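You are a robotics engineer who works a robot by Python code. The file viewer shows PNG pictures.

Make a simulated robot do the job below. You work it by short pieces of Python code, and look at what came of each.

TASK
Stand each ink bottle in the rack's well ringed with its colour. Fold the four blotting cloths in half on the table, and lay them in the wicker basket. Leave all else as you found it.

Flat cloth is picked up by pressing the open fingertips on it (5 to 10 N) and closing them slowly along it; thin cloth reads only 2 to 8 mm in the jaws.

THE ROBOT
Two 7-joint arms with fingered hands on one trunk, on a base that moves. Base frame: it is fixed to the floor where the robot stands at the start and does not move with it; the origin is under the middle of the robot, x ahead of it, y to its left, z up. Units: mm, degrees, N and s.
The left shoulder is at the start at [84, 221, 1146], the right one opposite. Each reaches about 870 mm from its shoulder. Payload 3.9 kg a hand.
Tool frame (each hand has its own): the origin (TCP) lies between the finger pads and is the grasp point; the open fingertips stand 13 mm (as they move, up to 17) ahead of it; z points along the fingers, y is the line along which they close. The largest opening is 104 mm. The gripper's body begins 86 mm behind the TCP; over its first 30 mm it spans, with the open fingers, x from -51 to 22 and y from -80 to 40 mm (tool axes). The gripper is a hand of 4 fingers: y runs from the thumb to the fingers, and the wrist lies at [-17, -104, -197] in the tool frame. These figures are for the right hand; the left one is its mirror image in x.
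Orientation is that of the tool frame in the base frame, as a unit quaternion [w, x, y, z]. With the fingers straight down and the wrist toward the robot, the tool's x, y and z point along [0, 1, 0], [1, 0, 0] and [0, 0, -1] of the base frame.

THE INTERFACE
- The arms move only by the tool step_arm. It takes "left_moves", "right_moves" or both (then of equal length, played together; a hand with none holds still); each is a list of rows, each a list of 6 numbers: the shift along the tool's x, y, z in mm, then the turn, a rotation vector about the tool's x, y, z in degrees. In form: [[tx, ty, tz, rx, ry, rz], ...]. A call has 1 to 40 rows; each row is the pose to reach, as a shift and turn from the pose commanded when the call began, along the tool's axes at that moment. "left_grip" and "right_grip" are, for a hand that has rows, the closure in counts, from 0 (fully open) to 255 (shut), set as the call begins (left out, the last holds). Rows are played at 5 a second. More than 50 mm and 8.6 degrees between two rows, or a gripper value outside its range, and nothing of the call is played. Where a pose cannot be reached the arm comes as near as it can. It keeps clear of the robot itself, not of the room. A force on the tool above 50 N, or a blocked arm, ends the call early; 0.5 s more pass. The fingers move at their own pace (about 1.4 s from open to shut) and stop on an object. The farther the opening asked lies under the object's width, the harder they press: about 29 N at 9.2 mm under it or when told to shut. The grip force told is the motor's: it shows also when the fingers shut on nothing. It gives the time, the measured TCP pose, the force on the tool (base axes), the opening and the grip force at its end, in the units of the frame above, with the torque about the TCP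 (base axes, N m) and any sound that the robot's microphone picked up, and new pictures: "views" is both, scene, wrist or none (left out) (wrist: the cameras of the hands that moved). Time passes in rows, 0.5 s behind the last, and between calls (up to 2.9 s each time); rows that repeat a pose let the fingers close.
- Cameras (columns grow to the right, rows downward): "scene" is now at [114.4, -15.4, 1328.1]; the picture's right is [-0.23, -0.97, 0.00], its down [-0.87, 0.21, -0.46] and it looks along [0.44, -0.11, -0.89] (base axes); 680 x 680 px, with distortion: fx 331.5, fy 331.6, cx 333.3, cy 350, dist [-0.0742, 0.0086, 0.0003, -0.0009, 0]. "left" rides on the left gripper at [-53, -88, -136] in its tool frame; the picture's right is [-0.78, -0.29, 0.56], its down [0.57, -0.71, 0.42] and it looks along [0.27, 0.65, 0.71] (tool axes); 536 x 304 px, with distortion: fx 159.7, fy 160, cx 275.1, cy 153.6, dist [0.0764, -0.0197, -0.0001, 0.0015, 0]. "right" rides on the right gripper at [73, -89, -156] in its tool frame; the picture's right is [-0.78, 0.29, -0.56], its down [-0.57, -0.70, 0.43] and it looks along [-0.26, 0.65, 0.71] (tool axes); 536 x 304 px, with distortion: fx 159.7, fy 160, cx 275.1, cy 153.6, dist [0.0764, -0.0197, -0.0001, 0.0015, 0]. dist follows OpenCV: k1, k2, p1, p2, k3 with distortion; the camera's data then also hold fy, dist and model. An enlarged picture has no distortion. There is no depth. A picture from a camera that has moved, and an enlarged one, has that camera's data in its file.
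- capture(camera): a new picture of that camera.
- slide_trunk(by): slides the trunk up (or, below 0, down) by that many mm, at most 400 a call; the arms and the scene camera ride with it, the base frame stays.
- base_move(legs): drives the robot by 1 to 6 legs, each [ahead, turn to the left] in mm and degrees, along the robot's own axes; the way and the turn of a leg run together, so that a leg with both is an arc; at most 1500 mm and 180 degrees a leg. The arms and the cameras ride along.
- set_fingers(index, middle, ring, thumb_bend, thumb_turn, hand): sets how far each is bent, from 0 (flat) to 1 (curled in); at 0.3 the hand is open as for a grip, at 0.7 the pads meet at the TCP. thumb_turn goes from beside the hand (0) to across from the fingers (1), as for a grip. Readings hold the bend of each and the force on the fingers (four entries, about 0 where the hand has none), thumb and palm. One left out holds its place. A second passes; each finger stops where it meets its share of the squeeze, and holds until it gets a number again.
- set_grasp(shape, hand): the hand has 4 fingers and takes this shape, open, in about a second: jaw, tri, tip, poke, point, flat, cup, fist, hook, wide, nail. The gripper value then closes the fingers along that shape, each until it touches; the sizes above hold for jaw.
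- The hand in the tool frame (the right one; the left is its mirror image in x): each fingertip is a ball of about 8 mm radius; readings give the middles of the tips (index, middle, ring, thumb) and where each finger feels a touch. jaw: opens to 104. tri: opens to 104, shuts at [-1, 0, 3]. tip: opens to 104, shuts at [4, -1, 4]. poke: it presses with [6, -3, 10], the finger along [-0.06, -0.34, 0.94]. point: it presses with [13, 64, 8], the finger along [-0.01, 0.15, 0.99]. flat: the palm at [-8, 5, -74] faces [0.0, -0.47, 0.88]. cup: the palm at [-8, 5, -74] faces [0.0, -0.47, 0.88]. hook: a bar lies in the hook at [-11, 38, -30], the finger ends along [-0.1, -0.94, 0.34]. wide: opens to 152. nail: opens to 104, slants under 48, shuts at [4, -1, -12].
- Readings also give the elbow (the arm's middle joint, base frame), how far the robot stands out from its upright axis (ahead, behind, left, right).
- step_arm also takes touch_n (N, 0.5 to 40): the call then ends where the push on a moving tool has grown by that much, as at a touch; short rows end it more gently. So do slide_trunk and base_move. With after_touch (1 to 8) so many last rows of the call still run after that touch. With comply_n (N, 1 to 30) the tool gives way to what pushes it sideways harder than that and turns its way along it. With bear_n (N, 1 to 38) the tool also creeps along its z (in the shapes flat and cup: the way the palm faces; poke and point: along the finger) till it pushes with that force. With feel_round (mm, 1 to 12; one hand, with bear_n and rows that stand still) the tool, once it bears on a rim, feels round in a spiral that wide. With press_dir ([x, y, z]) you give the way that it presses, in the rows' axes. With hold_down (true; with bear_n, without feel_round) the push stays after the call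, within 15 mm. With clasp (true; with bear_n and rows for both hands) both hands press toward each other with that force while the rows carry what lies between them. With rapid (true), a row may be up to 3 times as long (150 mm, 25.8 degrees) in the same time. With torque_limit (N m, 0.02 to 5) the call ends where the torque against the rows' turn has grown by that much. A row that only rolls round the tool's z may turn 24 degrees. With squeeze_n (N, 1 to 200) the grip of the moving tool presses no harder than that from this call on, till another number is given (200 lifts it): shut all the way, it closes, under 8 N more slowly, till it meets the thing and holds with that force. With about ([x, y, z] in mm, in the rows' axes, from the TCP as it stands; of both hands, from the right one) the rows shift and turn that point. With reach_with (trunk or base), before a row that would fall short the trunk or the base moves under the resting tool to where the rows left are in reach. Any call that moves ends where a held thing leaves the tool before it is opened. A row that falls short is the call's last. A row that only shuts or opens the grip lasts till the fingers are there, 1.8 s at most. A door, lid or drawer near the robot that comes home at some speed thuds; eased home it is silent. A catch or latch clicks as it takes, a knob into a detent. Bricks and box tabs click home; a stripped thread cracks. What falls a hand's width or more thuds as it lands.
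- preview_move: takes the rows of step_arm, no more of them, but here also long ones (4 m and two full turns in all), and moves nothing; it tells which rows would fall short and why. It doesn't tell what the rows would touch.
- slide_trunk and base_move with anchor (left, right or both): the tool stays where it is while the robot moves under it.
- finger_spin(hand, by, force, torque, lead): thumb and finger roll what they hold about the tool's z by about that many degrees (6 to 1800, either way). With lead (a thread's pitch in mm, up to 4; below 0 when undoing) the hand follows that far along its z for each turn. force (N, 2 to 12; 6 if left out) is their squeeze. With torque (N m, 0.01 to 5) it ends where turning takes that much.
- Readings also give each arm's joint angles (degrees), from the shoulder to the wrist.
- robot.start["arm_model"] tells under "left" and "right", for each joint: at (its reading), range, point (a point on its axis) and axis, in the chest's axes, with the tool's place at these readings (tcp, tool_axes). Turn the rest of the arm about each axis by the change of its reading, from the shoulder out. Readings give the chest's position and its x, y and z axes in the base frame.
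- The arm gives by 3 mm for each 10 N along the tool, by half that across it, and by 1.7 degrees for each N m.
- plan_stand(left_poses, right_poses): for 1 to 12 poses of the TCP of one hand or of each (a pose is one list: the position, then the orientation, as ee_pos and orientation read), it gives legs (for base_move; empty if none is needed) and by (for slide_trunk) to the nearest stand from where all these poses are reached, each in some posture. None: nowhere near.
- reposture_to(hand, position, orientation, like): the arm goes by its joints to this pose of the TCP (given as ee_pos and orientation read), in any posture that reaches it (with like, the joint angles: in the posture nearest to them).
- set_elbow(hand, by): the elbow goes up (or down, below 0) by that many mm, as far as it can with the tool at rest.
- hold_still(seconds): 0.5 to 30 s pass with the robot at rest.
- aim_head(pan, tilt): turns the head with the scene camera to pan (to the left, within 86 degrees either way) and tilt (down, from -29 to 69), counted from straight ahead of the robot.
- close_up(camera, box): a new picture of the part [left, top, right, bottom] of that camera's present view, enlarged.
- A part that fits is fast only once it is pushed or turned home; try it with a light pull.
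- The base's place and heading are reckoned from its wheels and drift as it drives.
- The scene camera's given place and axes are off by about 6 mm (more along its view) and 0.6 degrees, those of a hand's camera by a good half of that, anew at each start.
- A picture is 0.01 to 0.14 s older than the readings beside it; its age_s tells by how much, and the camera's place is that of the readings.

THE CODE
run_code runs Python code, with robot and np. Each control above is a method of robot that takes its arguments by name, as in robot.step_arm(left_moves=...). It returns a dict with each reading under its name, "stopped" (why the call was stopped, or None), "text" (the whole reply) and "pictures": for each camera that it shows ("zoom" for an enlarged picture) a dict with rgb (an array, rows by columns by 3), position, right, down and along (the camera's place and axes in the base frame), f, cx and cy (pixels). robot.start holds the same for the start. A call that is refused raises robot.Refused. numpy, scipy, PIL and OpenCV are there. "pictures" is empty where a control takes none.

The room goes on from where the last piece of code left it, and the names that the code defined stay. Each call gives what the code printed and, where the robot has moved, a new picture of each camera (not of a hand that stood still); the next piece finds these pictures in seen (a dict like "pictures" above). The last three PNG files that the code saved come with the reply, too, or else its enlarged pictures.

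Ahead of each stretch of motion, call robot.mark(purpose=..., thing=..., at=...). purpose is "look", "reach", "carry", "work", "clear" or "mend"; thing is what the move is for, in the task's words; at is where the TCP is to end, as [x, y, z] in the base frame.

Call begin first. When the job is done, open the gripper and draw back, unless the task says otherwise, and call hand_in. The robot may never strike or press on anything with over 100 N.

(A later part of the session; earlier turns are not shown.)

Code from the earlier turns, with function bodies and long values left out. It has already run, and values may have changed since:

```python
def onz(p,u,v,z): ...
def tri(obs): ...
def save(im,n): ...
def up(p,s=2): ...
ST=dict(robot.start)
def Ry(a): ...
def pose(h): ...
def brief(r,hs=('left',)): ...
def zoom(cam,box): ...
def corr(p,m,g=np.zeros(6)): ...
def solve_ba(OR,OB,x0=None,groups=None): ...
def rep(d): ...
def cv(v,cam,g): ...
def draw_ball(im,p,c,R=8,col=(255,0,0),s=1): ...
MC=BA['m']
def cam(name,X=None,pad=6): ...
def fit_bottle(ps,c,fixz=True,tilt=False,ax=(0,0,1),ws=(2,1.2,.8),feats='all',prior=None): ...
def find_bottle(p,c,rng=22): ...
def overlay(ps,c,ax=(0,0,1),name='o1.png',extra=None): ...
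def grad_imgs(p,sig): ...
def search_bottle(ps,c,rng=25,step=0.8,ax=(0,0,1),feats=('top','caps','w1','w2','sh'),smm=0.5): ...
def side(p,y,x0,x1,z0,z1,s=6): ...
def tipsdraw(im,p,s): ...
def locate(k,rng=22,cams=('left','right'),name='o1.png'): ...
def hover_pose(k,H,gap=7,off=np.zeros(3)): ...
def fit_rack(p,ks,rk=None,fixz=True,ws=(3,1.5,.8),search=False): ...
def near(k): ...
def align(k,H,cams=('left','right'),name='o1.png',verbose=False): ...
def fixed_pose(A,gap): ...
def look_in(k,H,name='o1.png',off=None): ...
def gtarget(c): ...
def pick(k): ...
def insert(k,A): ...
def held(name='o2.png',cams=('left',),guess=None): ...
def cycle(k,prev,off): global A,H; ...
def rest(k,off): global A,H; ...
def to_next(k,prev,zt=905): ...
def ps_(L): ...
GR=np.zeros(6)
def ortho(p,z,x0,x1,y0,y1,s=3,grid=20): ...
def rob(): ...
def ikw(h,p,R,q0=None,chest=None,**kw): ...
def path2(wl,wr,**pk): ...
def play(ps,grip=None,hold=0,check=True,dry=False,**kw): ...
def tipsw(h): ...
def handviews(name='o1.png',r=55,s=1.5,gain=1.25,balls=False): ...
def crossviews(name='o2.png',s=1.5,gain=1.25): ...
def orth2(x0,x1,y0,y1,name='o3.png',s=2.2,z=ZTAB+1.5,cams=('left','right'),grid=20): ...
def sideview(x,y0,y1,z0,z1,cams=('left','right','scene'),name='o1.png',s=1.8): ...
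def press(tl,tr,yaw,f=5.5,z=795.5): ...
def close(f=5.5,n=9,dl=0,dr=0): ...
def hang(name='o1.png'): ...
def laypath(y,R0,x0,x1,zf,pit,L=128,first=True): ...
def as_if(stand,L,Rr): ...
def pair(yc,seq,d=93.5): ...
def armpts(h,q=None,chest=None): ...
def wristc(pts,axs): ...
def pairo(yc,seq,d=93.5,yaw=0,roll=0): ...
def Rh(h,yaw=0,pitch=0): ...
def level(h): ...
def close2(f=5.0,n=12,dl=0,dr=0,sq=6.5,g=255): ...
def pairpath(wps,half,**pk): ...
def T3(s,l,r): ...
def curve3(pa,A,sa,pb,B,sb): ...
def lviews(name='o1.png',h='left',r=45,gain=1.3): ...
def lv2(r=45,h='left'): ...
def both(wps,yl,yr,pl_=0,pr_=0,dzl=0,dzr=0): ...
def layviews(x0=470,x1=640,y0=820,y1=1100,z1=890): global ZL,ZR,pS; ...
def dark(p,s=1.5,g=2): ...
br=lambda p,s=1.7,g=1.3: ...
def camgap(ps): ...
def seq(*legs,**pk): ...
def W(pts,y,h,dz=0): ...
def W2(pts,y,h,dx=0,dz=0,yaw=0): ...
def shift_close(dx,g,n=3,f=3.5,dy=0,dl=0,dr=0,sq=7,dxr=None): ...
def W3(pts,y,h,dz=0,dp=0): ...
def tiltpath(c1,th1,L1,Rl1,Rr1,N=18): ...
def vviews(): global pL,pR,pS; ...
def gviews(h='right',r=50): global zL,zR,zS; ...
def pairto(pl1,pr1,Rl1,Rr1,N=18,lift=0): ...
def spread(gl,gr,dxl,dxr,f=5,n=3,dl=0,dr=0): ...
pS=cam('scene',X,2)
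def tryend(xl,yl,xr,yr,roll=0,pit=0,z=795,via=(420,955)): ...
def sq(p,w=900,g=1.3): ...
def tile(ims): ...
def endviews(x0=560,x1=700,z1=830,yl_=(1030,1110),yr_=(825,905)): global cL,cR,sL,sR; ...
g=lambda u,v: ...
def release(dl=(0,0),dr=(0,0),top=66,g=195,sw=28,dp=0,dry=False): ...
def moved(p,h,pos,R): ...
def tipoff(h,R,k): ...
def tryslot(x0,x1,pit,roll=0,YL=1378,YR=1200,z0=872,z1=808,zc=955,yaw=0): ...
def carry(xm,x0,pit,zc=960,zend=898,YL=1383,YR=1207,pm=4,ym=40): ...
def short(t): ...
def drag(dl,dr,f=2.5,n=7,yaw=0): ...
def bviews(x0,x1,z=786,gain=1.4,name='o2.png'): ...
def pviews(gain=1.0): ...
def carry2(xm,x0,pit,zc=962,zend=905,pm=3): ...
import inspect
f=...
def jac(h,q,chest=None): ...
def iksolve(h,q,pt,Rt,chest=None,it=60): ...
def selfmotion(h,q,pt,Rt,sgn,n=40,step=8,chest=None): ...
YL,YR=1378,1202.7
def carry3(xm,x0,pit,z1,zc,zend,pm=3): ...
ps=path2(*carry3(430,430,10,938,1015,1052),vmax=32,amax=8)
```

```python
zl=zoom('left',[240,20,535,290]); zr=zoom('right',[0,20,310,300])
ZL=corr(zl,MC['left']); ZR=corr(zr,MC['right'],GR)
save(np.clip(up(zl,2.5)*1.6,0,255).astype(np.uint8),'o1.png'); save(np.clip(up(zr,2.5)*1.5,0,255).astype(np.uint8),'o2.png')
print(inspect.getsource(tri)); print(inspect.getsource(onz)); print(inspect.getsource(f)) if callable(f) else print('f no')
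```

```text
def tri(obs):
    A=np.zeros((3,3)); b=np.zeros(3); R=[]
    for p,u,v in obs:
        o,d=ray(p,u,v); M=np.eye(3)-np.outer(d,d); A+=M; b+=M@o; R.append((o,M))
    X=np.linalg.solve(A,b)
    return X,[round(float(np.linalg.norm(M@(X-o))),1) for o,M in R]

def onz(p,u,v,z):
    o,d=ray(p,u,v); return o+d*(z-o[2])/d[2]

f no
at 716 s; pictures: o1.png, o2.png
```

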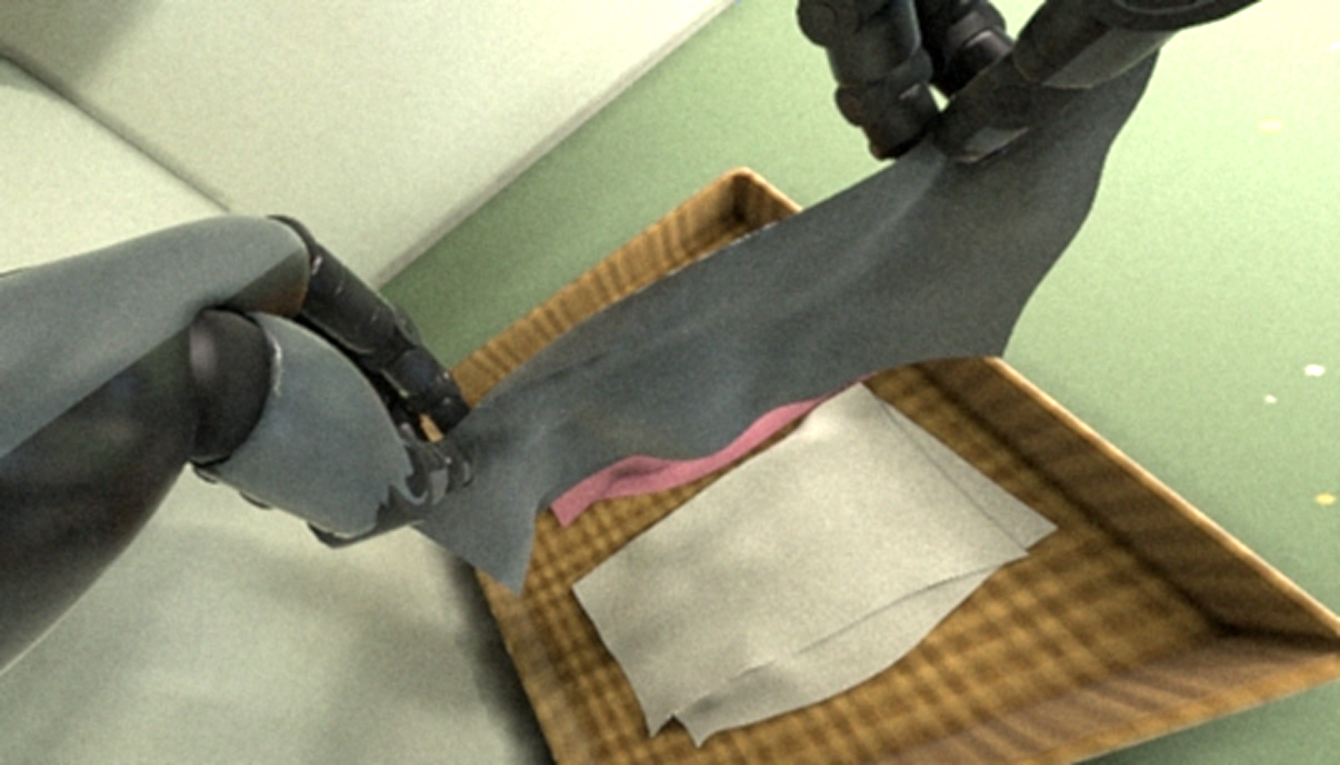

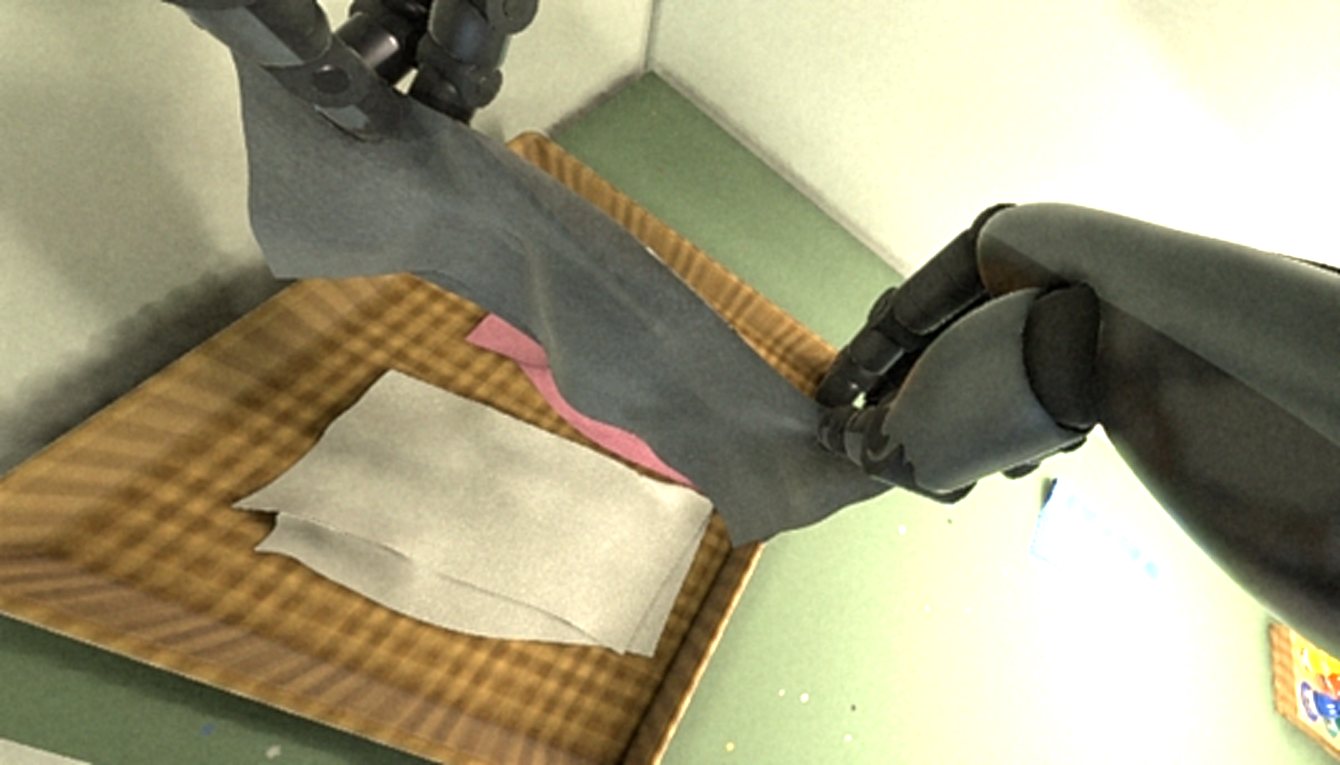

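```python
f=lambda u,v:((u+.5)/2.5-.5,(v+.5)/2.5-.5)
for nm,a,b in (('TL',(520,595),(273,277)),('TR',(1003,357),(735,545)),('mid',(690,458),(560,395))):
    X,e=tri([(ZL,*f(*a)),(ZR,*f(*b))]); print(nm,X.round(),e)
p=cam('scene',np.array([(x,y,z) for x in (350,470) for y in (1140,1440) for z in (920,1060)],float),2); save(up(p,1.5),'o3.png')
```

```text
TL [ 387. 1408.  959.] [1.0, 1.0]
TR [ 384. 1186.  935.] [1.9, 1.9]
mid [ 407. 1306.  935.] [0.7, 0.7]
at 716 s; pictures: o3.png
```

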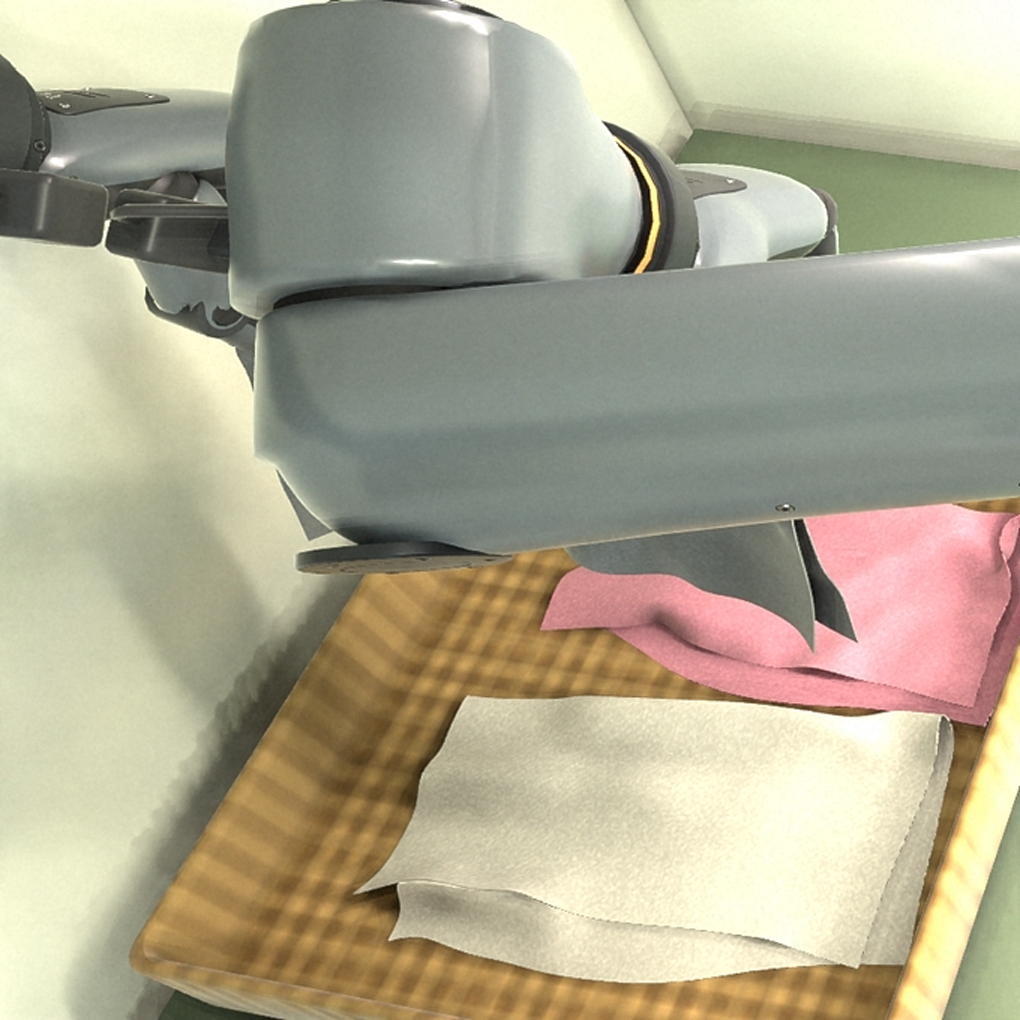

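```python
robot.mark(purpose='carry',thing='grey blotting cloth',at=[428,1378,915])
r=brief(robot.slide_trunk(by=-138),('left','right')); print(ST['right_elbow'],ST['left_elbow'],ST['chest position'])
layviews(350,540,1140,1440,930)
pts=[(440,888,12,15),(462,858,14,15),(490,836,14,15),(516,820,10)]
for x1,p1 in ((516,10),(516,6),(510,10),(520,3)):
    pts[-1]=(x1,820,p1)
    ps=path2(W3(pts,YL,'left'),W3(pts,YR,'right'),vmax=14,amax=5)
    print(x1,p1,len(ps['left']),short(play(ps,dry=True)))
```

```text
t=718.6 stopped=None
 left: pos [428.0, 1378.3, 915.1] q [-0.055, 0.703, 0.705, -0.071] F [0.1, -0.1, 0.0] M [0.01, 0.02, -0.01] w 5.1 gf 20.2
   tips [[-8.0, 10.9, 4.3], [11.7, 6.6, 2.2], [29.2, -5.1, -63.6], [-1.4, -4.8, 0.8]] ff [0.0, 0.0, 0.0, 0.0, 0.1, 0.0] j [18.8, 102.0, -43.3, 116.2, 80.7, -36.7, 22.6]
 right: pos [428.3, 1203.5, 915.1] q [-0.072, 0.704, 0.704, -0.056] F [0.5, -0.4, -0.2] M [0.07, 0.06, 0.02] w 2.3 gf 19.2
   tips [[8.5, 10.0, 4.2], [-10.8, 6.9, 2.7], [-29.3, -4.7, -64.2], [0.5, -3.0, 0.7]] ff [0.0, 0.0, 0.0, 0.1, 0.0, 0.0] j [73.3, -6.4, -78.0, 74.6, 42.4, -91.6, 104.7]
[362.0, 831.1, 1133.0] [40.1, 1393.8, 1275.0] [14.9, 875.7, 1225.0]
516 10 13 ok
516 6 13 ok
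510 10 12 ok
520 3 13 ok
at 719 s; pictures: scene, right, left, o3.png, o1.png, o2.png
```

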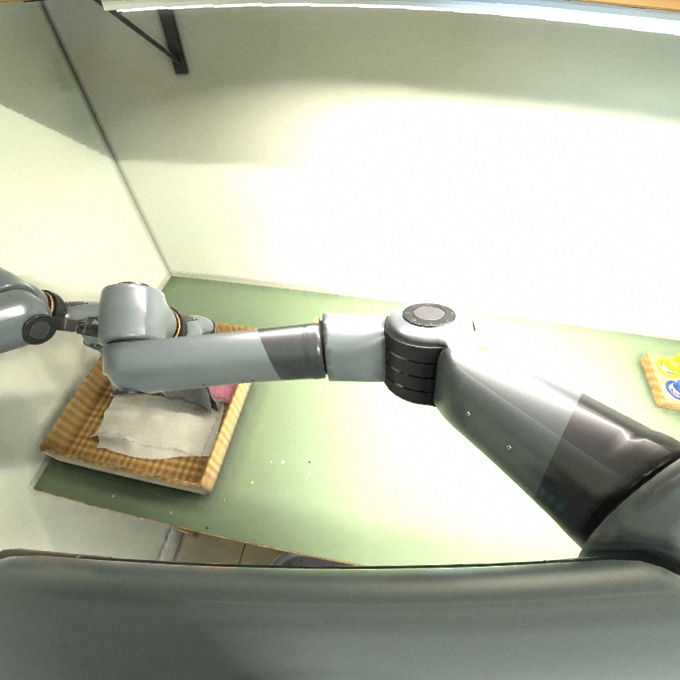

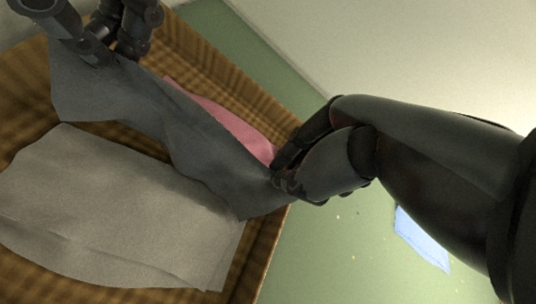

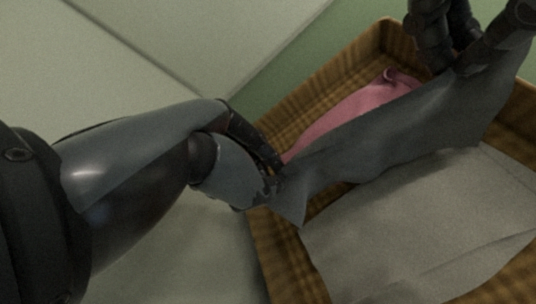

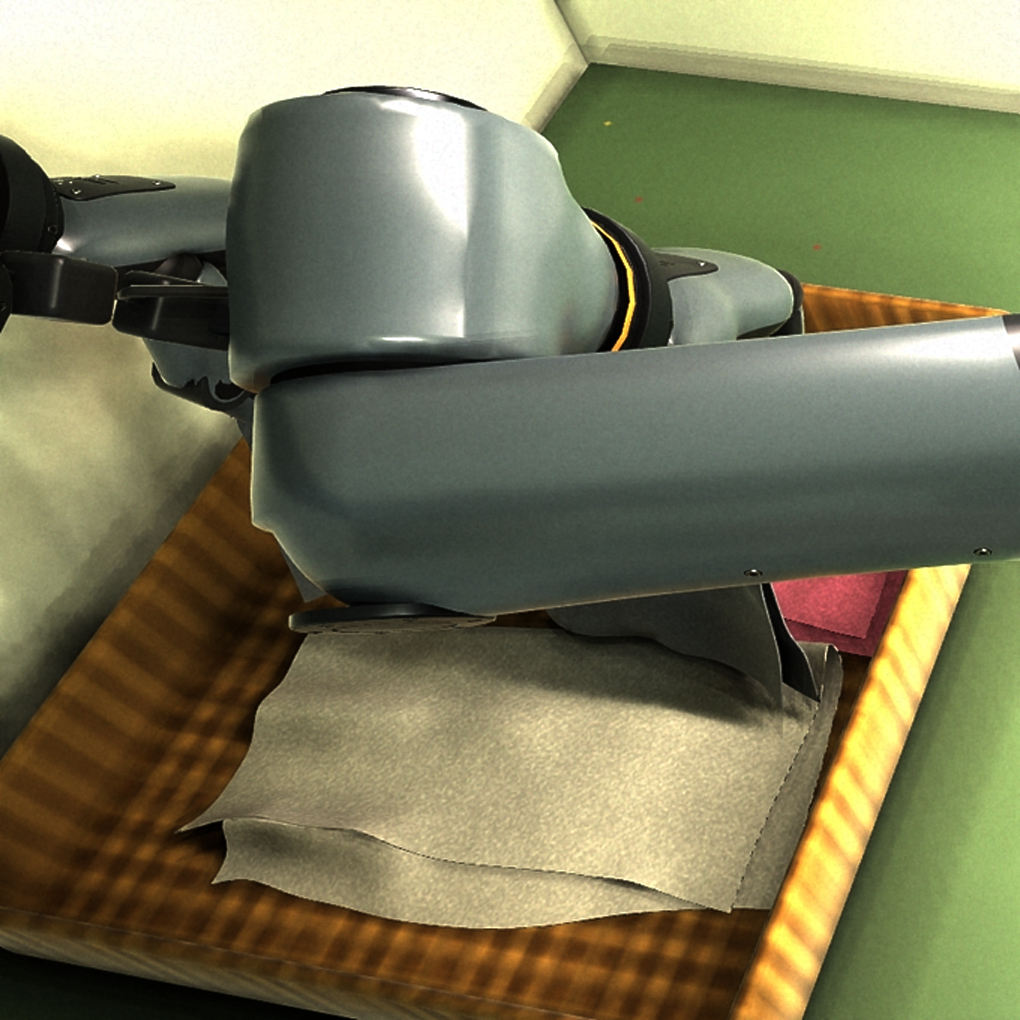

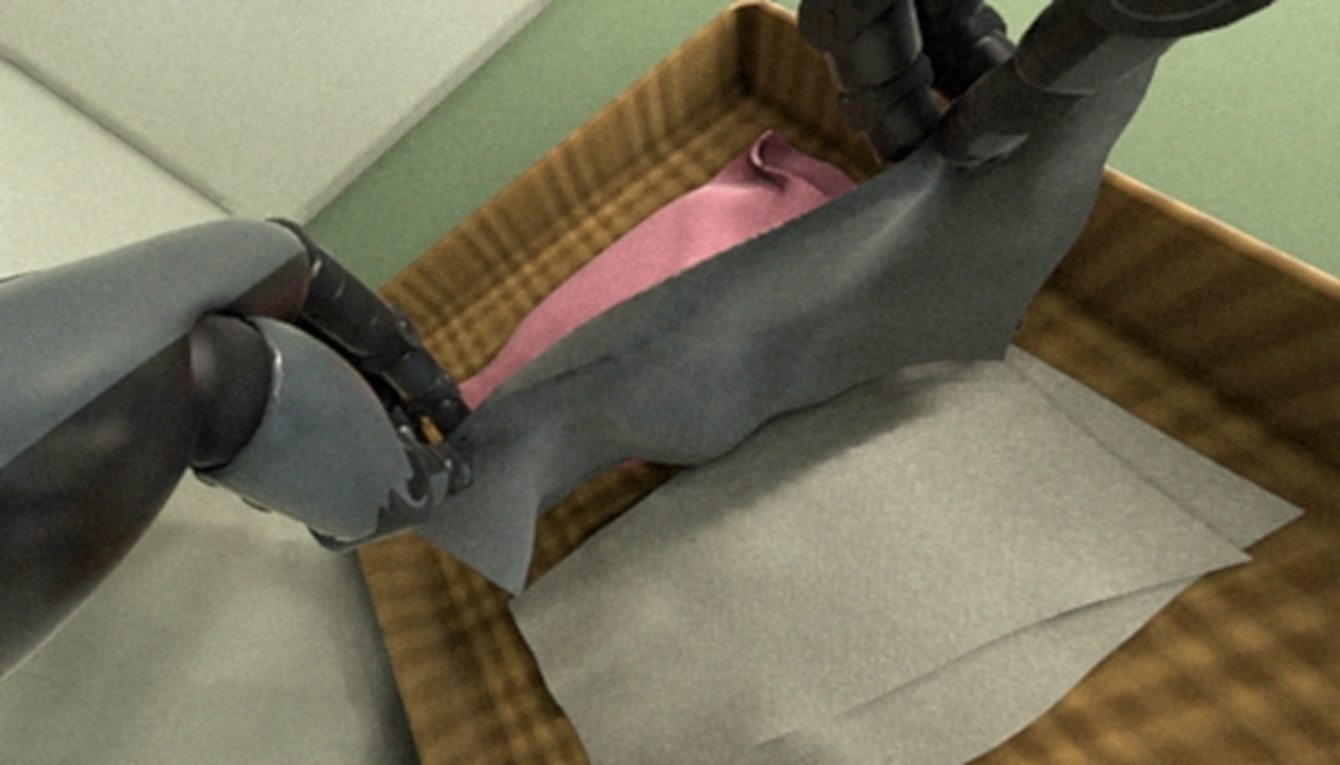

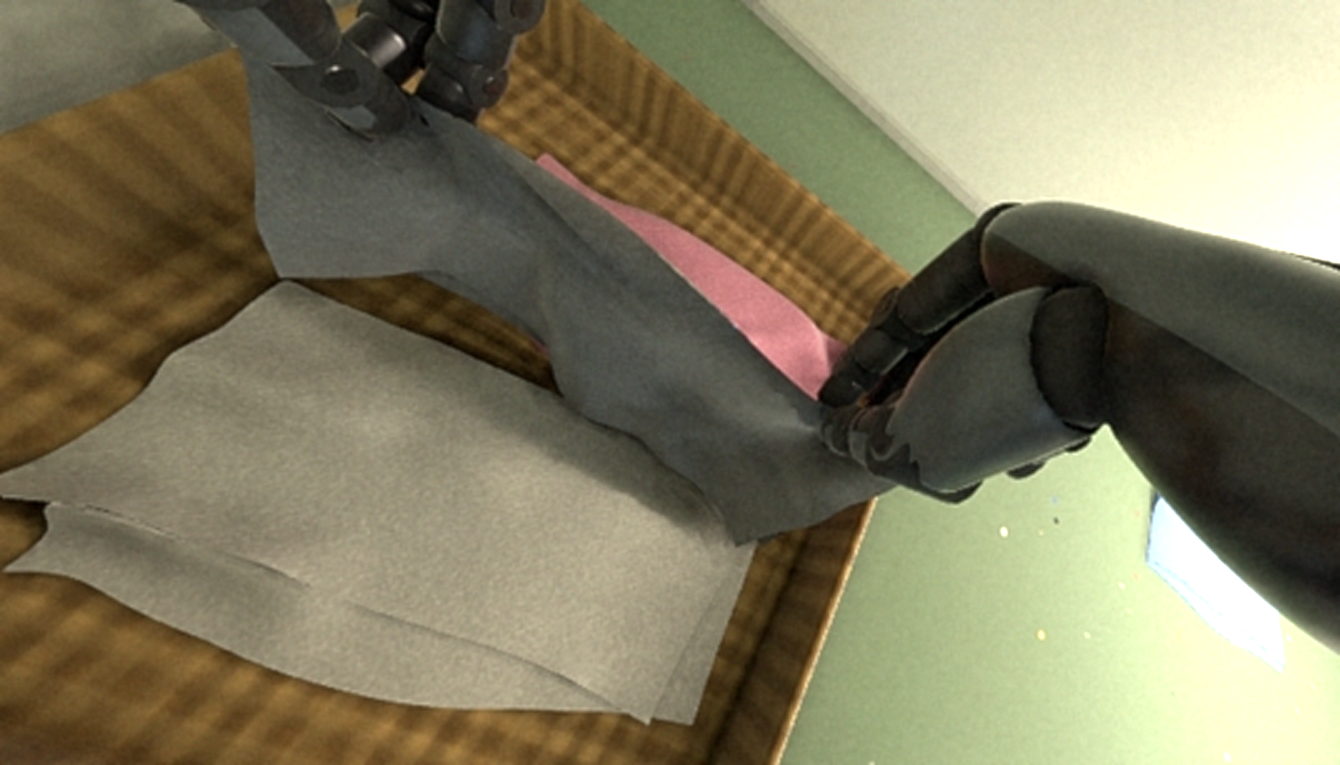

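```python
pts=[(446,895,12,15),(466,860,14,15),(492,837,13,15),(516,821,9)]
ps=path2(W3(pts,YL+0.3,'left'),W3(pts,YR+0.8,'right'),vmax=14,amax=5)
robot.mark(purpose='carry',thing='grey blotting cloth',at=[516,1378,821])
r=brief(play(ps),('left','right'))
layviews(350,560,1140,1440,850)
```

```text
t=721.7 stopped=None
 left: pos [516.3, 1379.0, 820.3] q [-0.052, 0.704, 0.706, -0.063] F [0.0, -0.3, 0.1] M [0.04, 0.01, 0.01] w 5.1 gf 20.2
   tips [[-8.0, 10.9, 4.3], [11.7, 6.6, 2.2], [29.2, -5.1, -63.6], [-1.4, -4.8, 0.8]] ff [0.1, 0.0, 0.0, 0.1, 0.0, 0.0] j [28.4, 73.2, -49.4, 91.7, 67.6, -42.4, 18.0]
 right: pos [516.4, 1202.9, 819.6] q [-0.066, 0.704, 0.705, -0.049] F [0.6, -0.4, -0.1] M [0.05, 0.09, 0.02] w 2.3 gf 20.0
   tips [[8.5, 10.0, 4.2], [-10.8, 6.9, 2.7], [-29.3, -4.7, -64.2], [0.5, -3.0, 0.7]] ff [0.0, 0.0, 0.0, 0.0, 0.1, 0.0] j [79.6, -14.0, -98.0, 45.2, 59.1, -65.1, 99.3]
  left joints allow a turn about the tool's z of: [70.0, -20.0]
  right joints allow a turn about the tool's z of: [0.0, -60.0]
at 722 s; pictures: scene, right, left, o3.png, o1.png, o2.png
```

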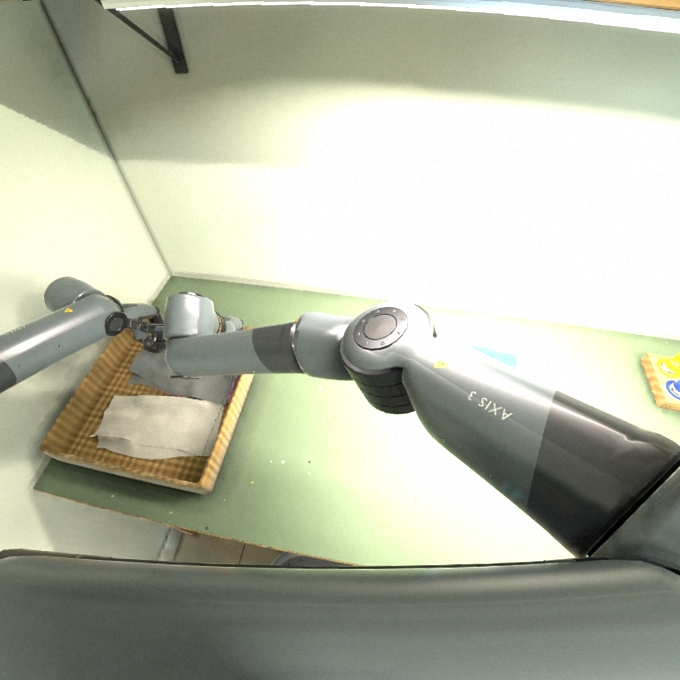

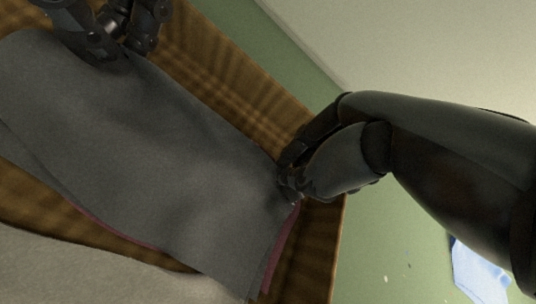

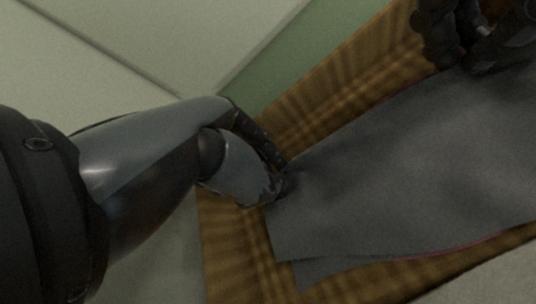

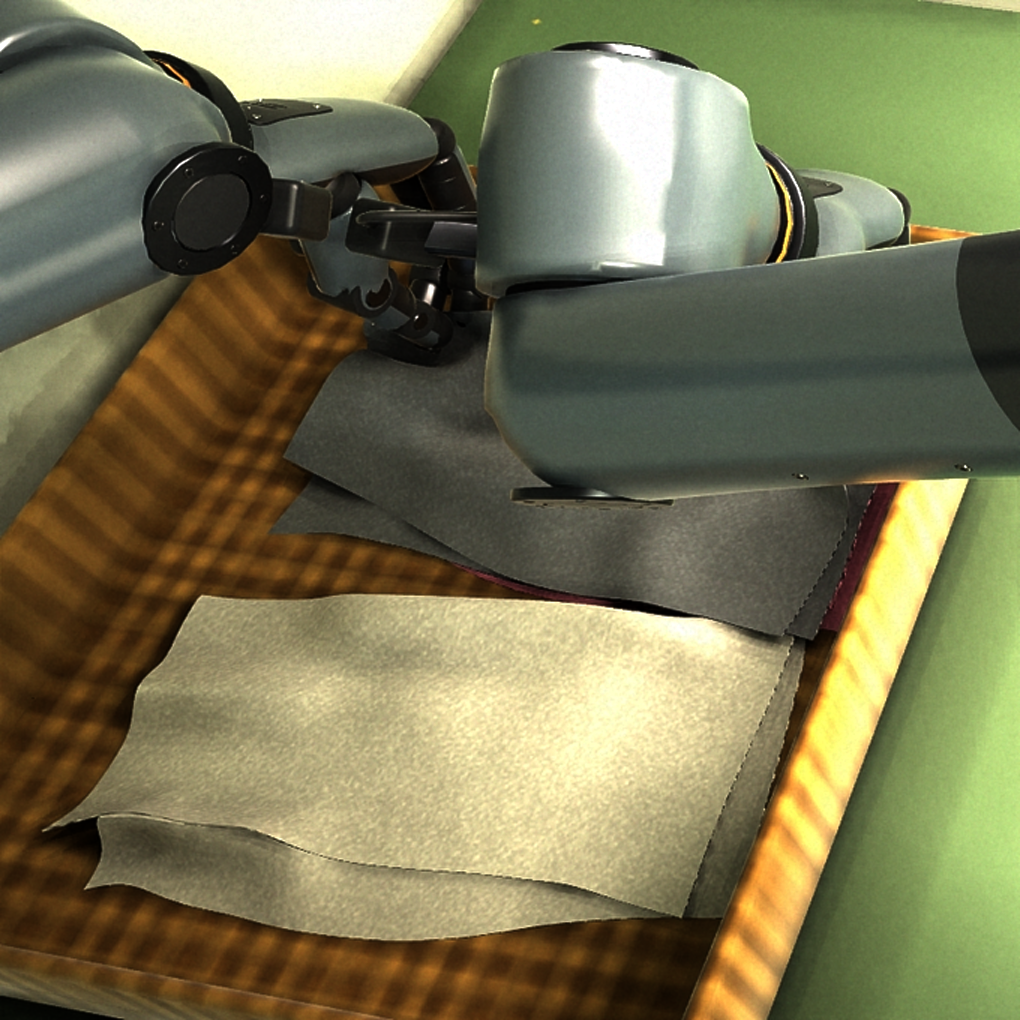

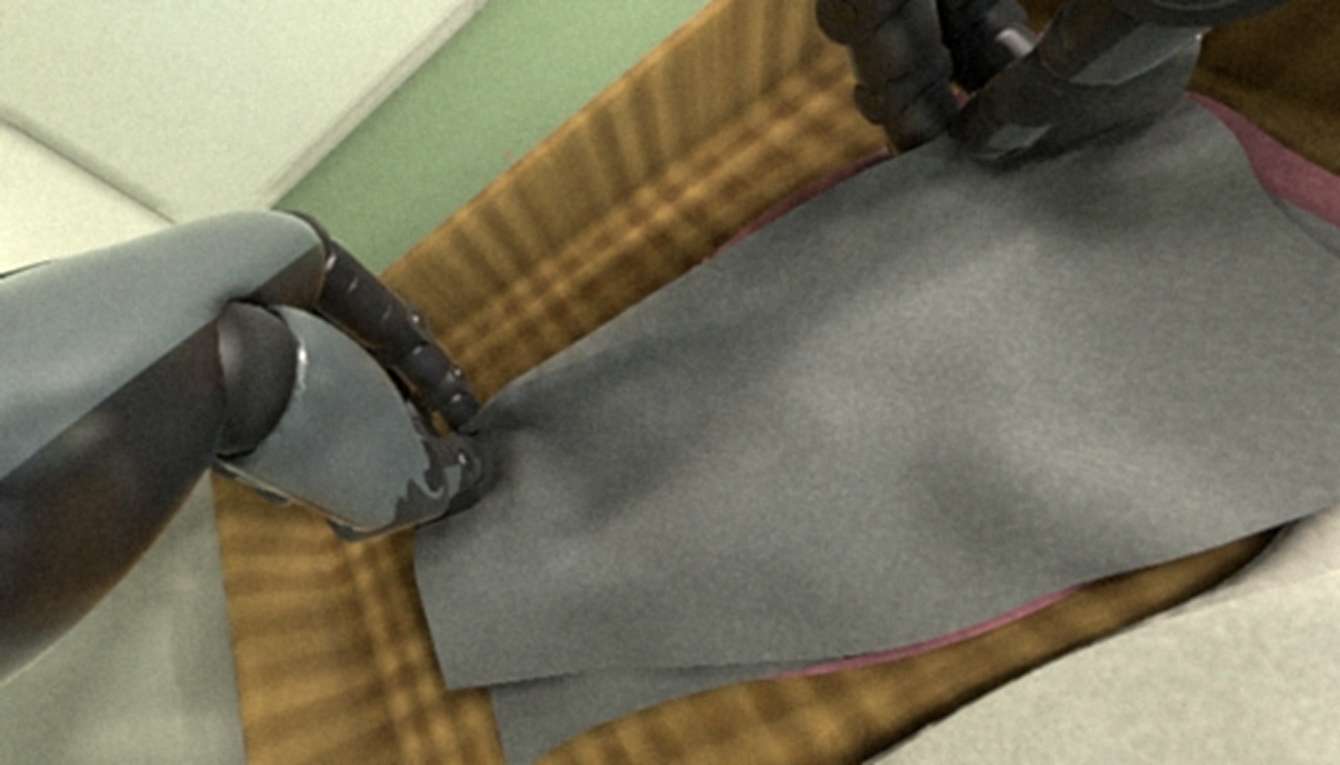

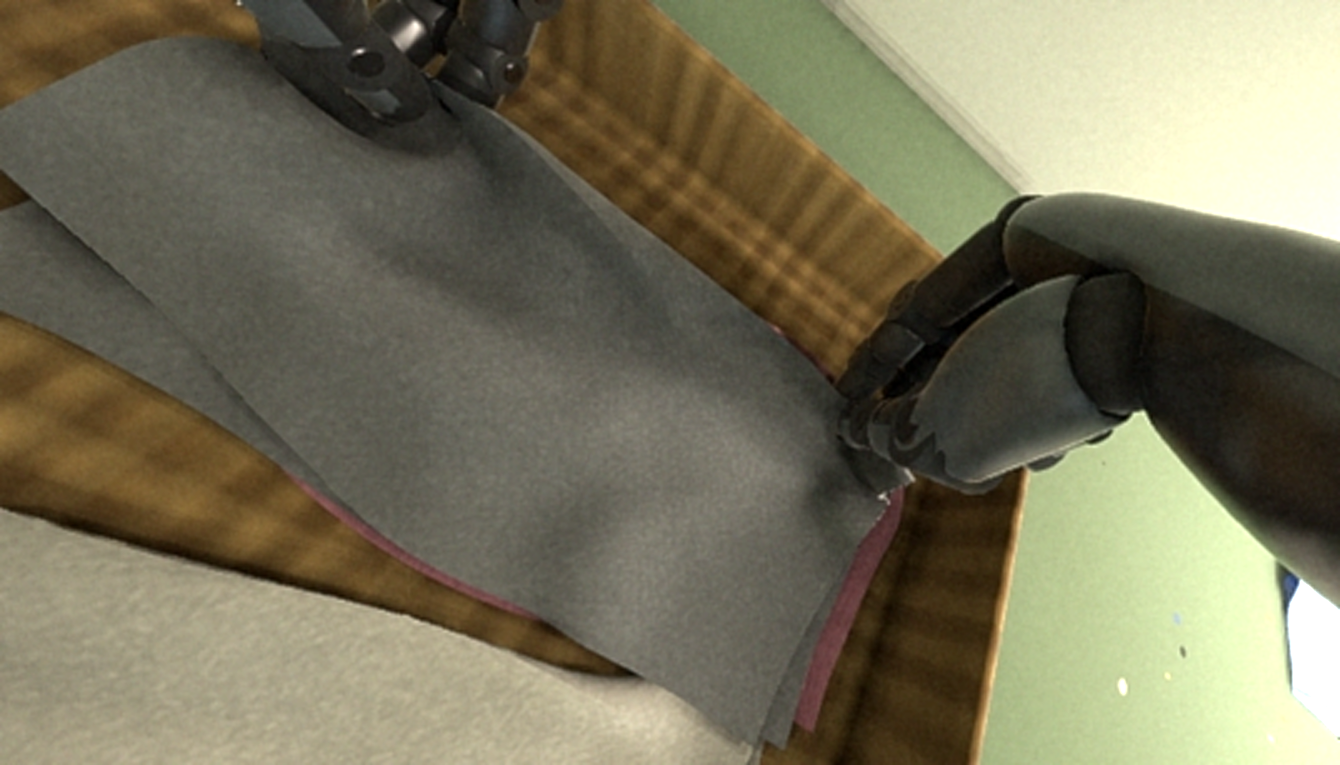

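```python
g=lambda u,v:((u+.5)/1.5-.5,(v+.5)/1.5-.5)
X,e=tri([(ZL,*f(447,688)),(pS,*g(284,457))]); print('TL',X.round(1),e)
print('BL',onz(pS,*g(270,533),786).round(1),onz(pS,*g(270,533),790).round(1))
X,e=tri([(ZR,*f(752,752)),(pS,*g(783,636))]); print('TR',X.round(1),e)
X,e=tri([(ZR,*f(783,748)),(pS,*g(815,640))]); print('BR',X.round(1),e)
zl2=zoom('left',[230,150,400,304]); save(np.clip(up(zl2,2)*1.5,0,255).astype(np.uint8),'o1.png'); ZL2=corr(zl2,MC['left'])
pviews(1.4)
print(tipsw('left').round(),tipsw('right').round())
```

```text
TL [ 455.2 1425.2  798.3] [0.5, 0.5]
BL [ 425.5 1420.5  786. ] [ 423.7 1417.2  790. ]
TR [ 411.5 1184.6  797.1] [0.1, 0.1]
BR [ 414.2 1173.   793.2] [0.7, 0.7]
[[ 526. 1371.  814.]
 [ 522. 1391.  817.]
 [ 511. 1378.  820.]] [[ 526. 1212.  814.]
 [ 523. 1192.  816.]
 [ 513. 1203.  819.]]
at 722 s; pictures: o1.png, o2.png
```

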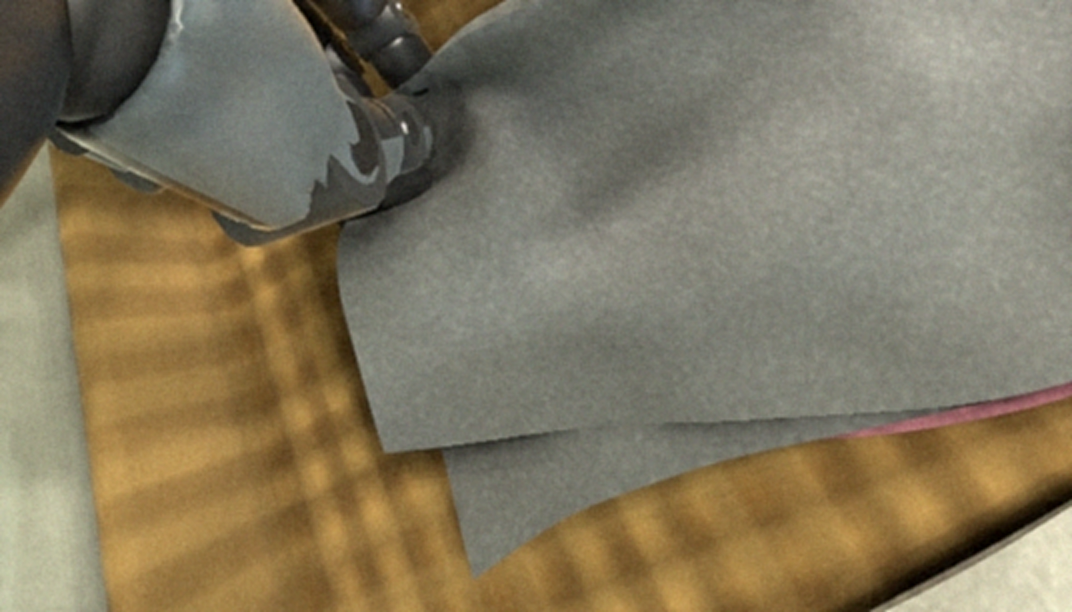

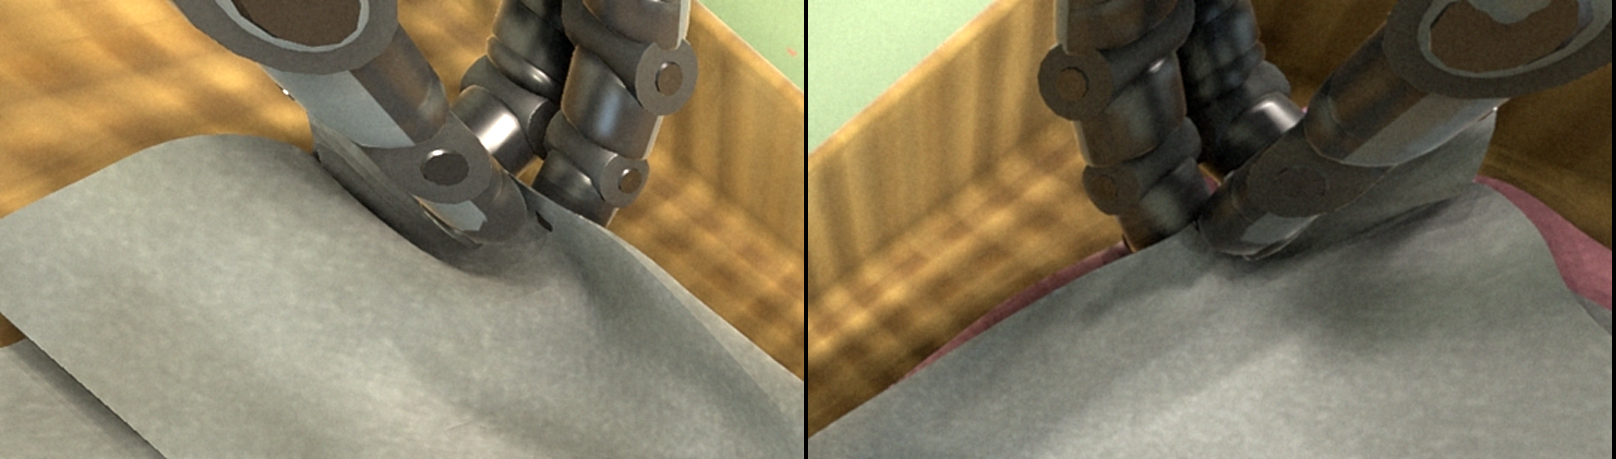

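```python
pl,Rl=pose('left'); pr,Rr=pose('right')
T=[0.15,0.4,0.7,0.92,1]
ps={'left':[(pl+np.array([-16,0,-6])*t,Ry(6*t)@Rl) for t in T],'right':[(pr+np.array([0,0.5,-3])*t,Rr) for t in T]}
robot.mark(purpose='carry',thing='grey blotting cloth',at=list(ps['left'][-1][0]))
r=brief(play(ps),('left','right'))
def leftview():
    global pS,ZL2
    X=np.array([(x,y,z) for x in (380,560) for y in (1300,1450) for z in (780,840)],float)
    pS=cam('scene',X,2); save(np.clip(up(pS,1.5)*1.2,0,255).astype(np.uint8),'o3.png')
    zl2=zoom('left',[230,130,420,304]); save(np.clip(up(zl2,2)*1.5,0,255).astype(np.uint8),'o1.png'); ZL2=corr(zl2,MC['left'])
leftview(); pviews(1.4)
```

```text
t=723.2 stopped=None
 left: pos [499.3, 1379.6, 814.1] q [-0.087, 0.699, 0.702, -0.102] F [0.4, 0.0, 0.4] M [0.0, 0.04, -0.01] w 5.1 gf 20.1
   tips [[-8.0, 10.9, 4.3], [11.7, 6.6, 2.2], [29.2, -5.1, -63.6], [-1.4, -4.8, 0.8]] ff [0.0, 0.0, 0.0, 0.1, 0.1, 0.0] j [30.1, 72.7, -50.5, 90.5, 70.9, -48.4, 15.9]
 right: pos [516.2, 1203.8, 819.6] q [-0.066, 0.704, 0.705, -0.049] F [0.4, -0.5, -0.1] M [0.08, 0.06, 0.03] w 2.3 gf 20.1
   tips [[8.5, 10.0, 4.2], [-10.8, 6.9, 2.7], [-29.3, -4.7, -64.2], [0.5, -3.0, 0.7]] ff [0.1, 0.0, 0.1, 0.0, 0.0, 0.1] j [79.6, -14.2, -98.0, 44.9, 59.2, -65.0, 99.2]
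  left joints allow a turn about the tool's z of: [70.0, -20.0]
  right joints allow a turn about the tool's z of: [0.0, -60.0]
at 723 s; pictures: scene, left, o3.png, o1.png, o2.png
```

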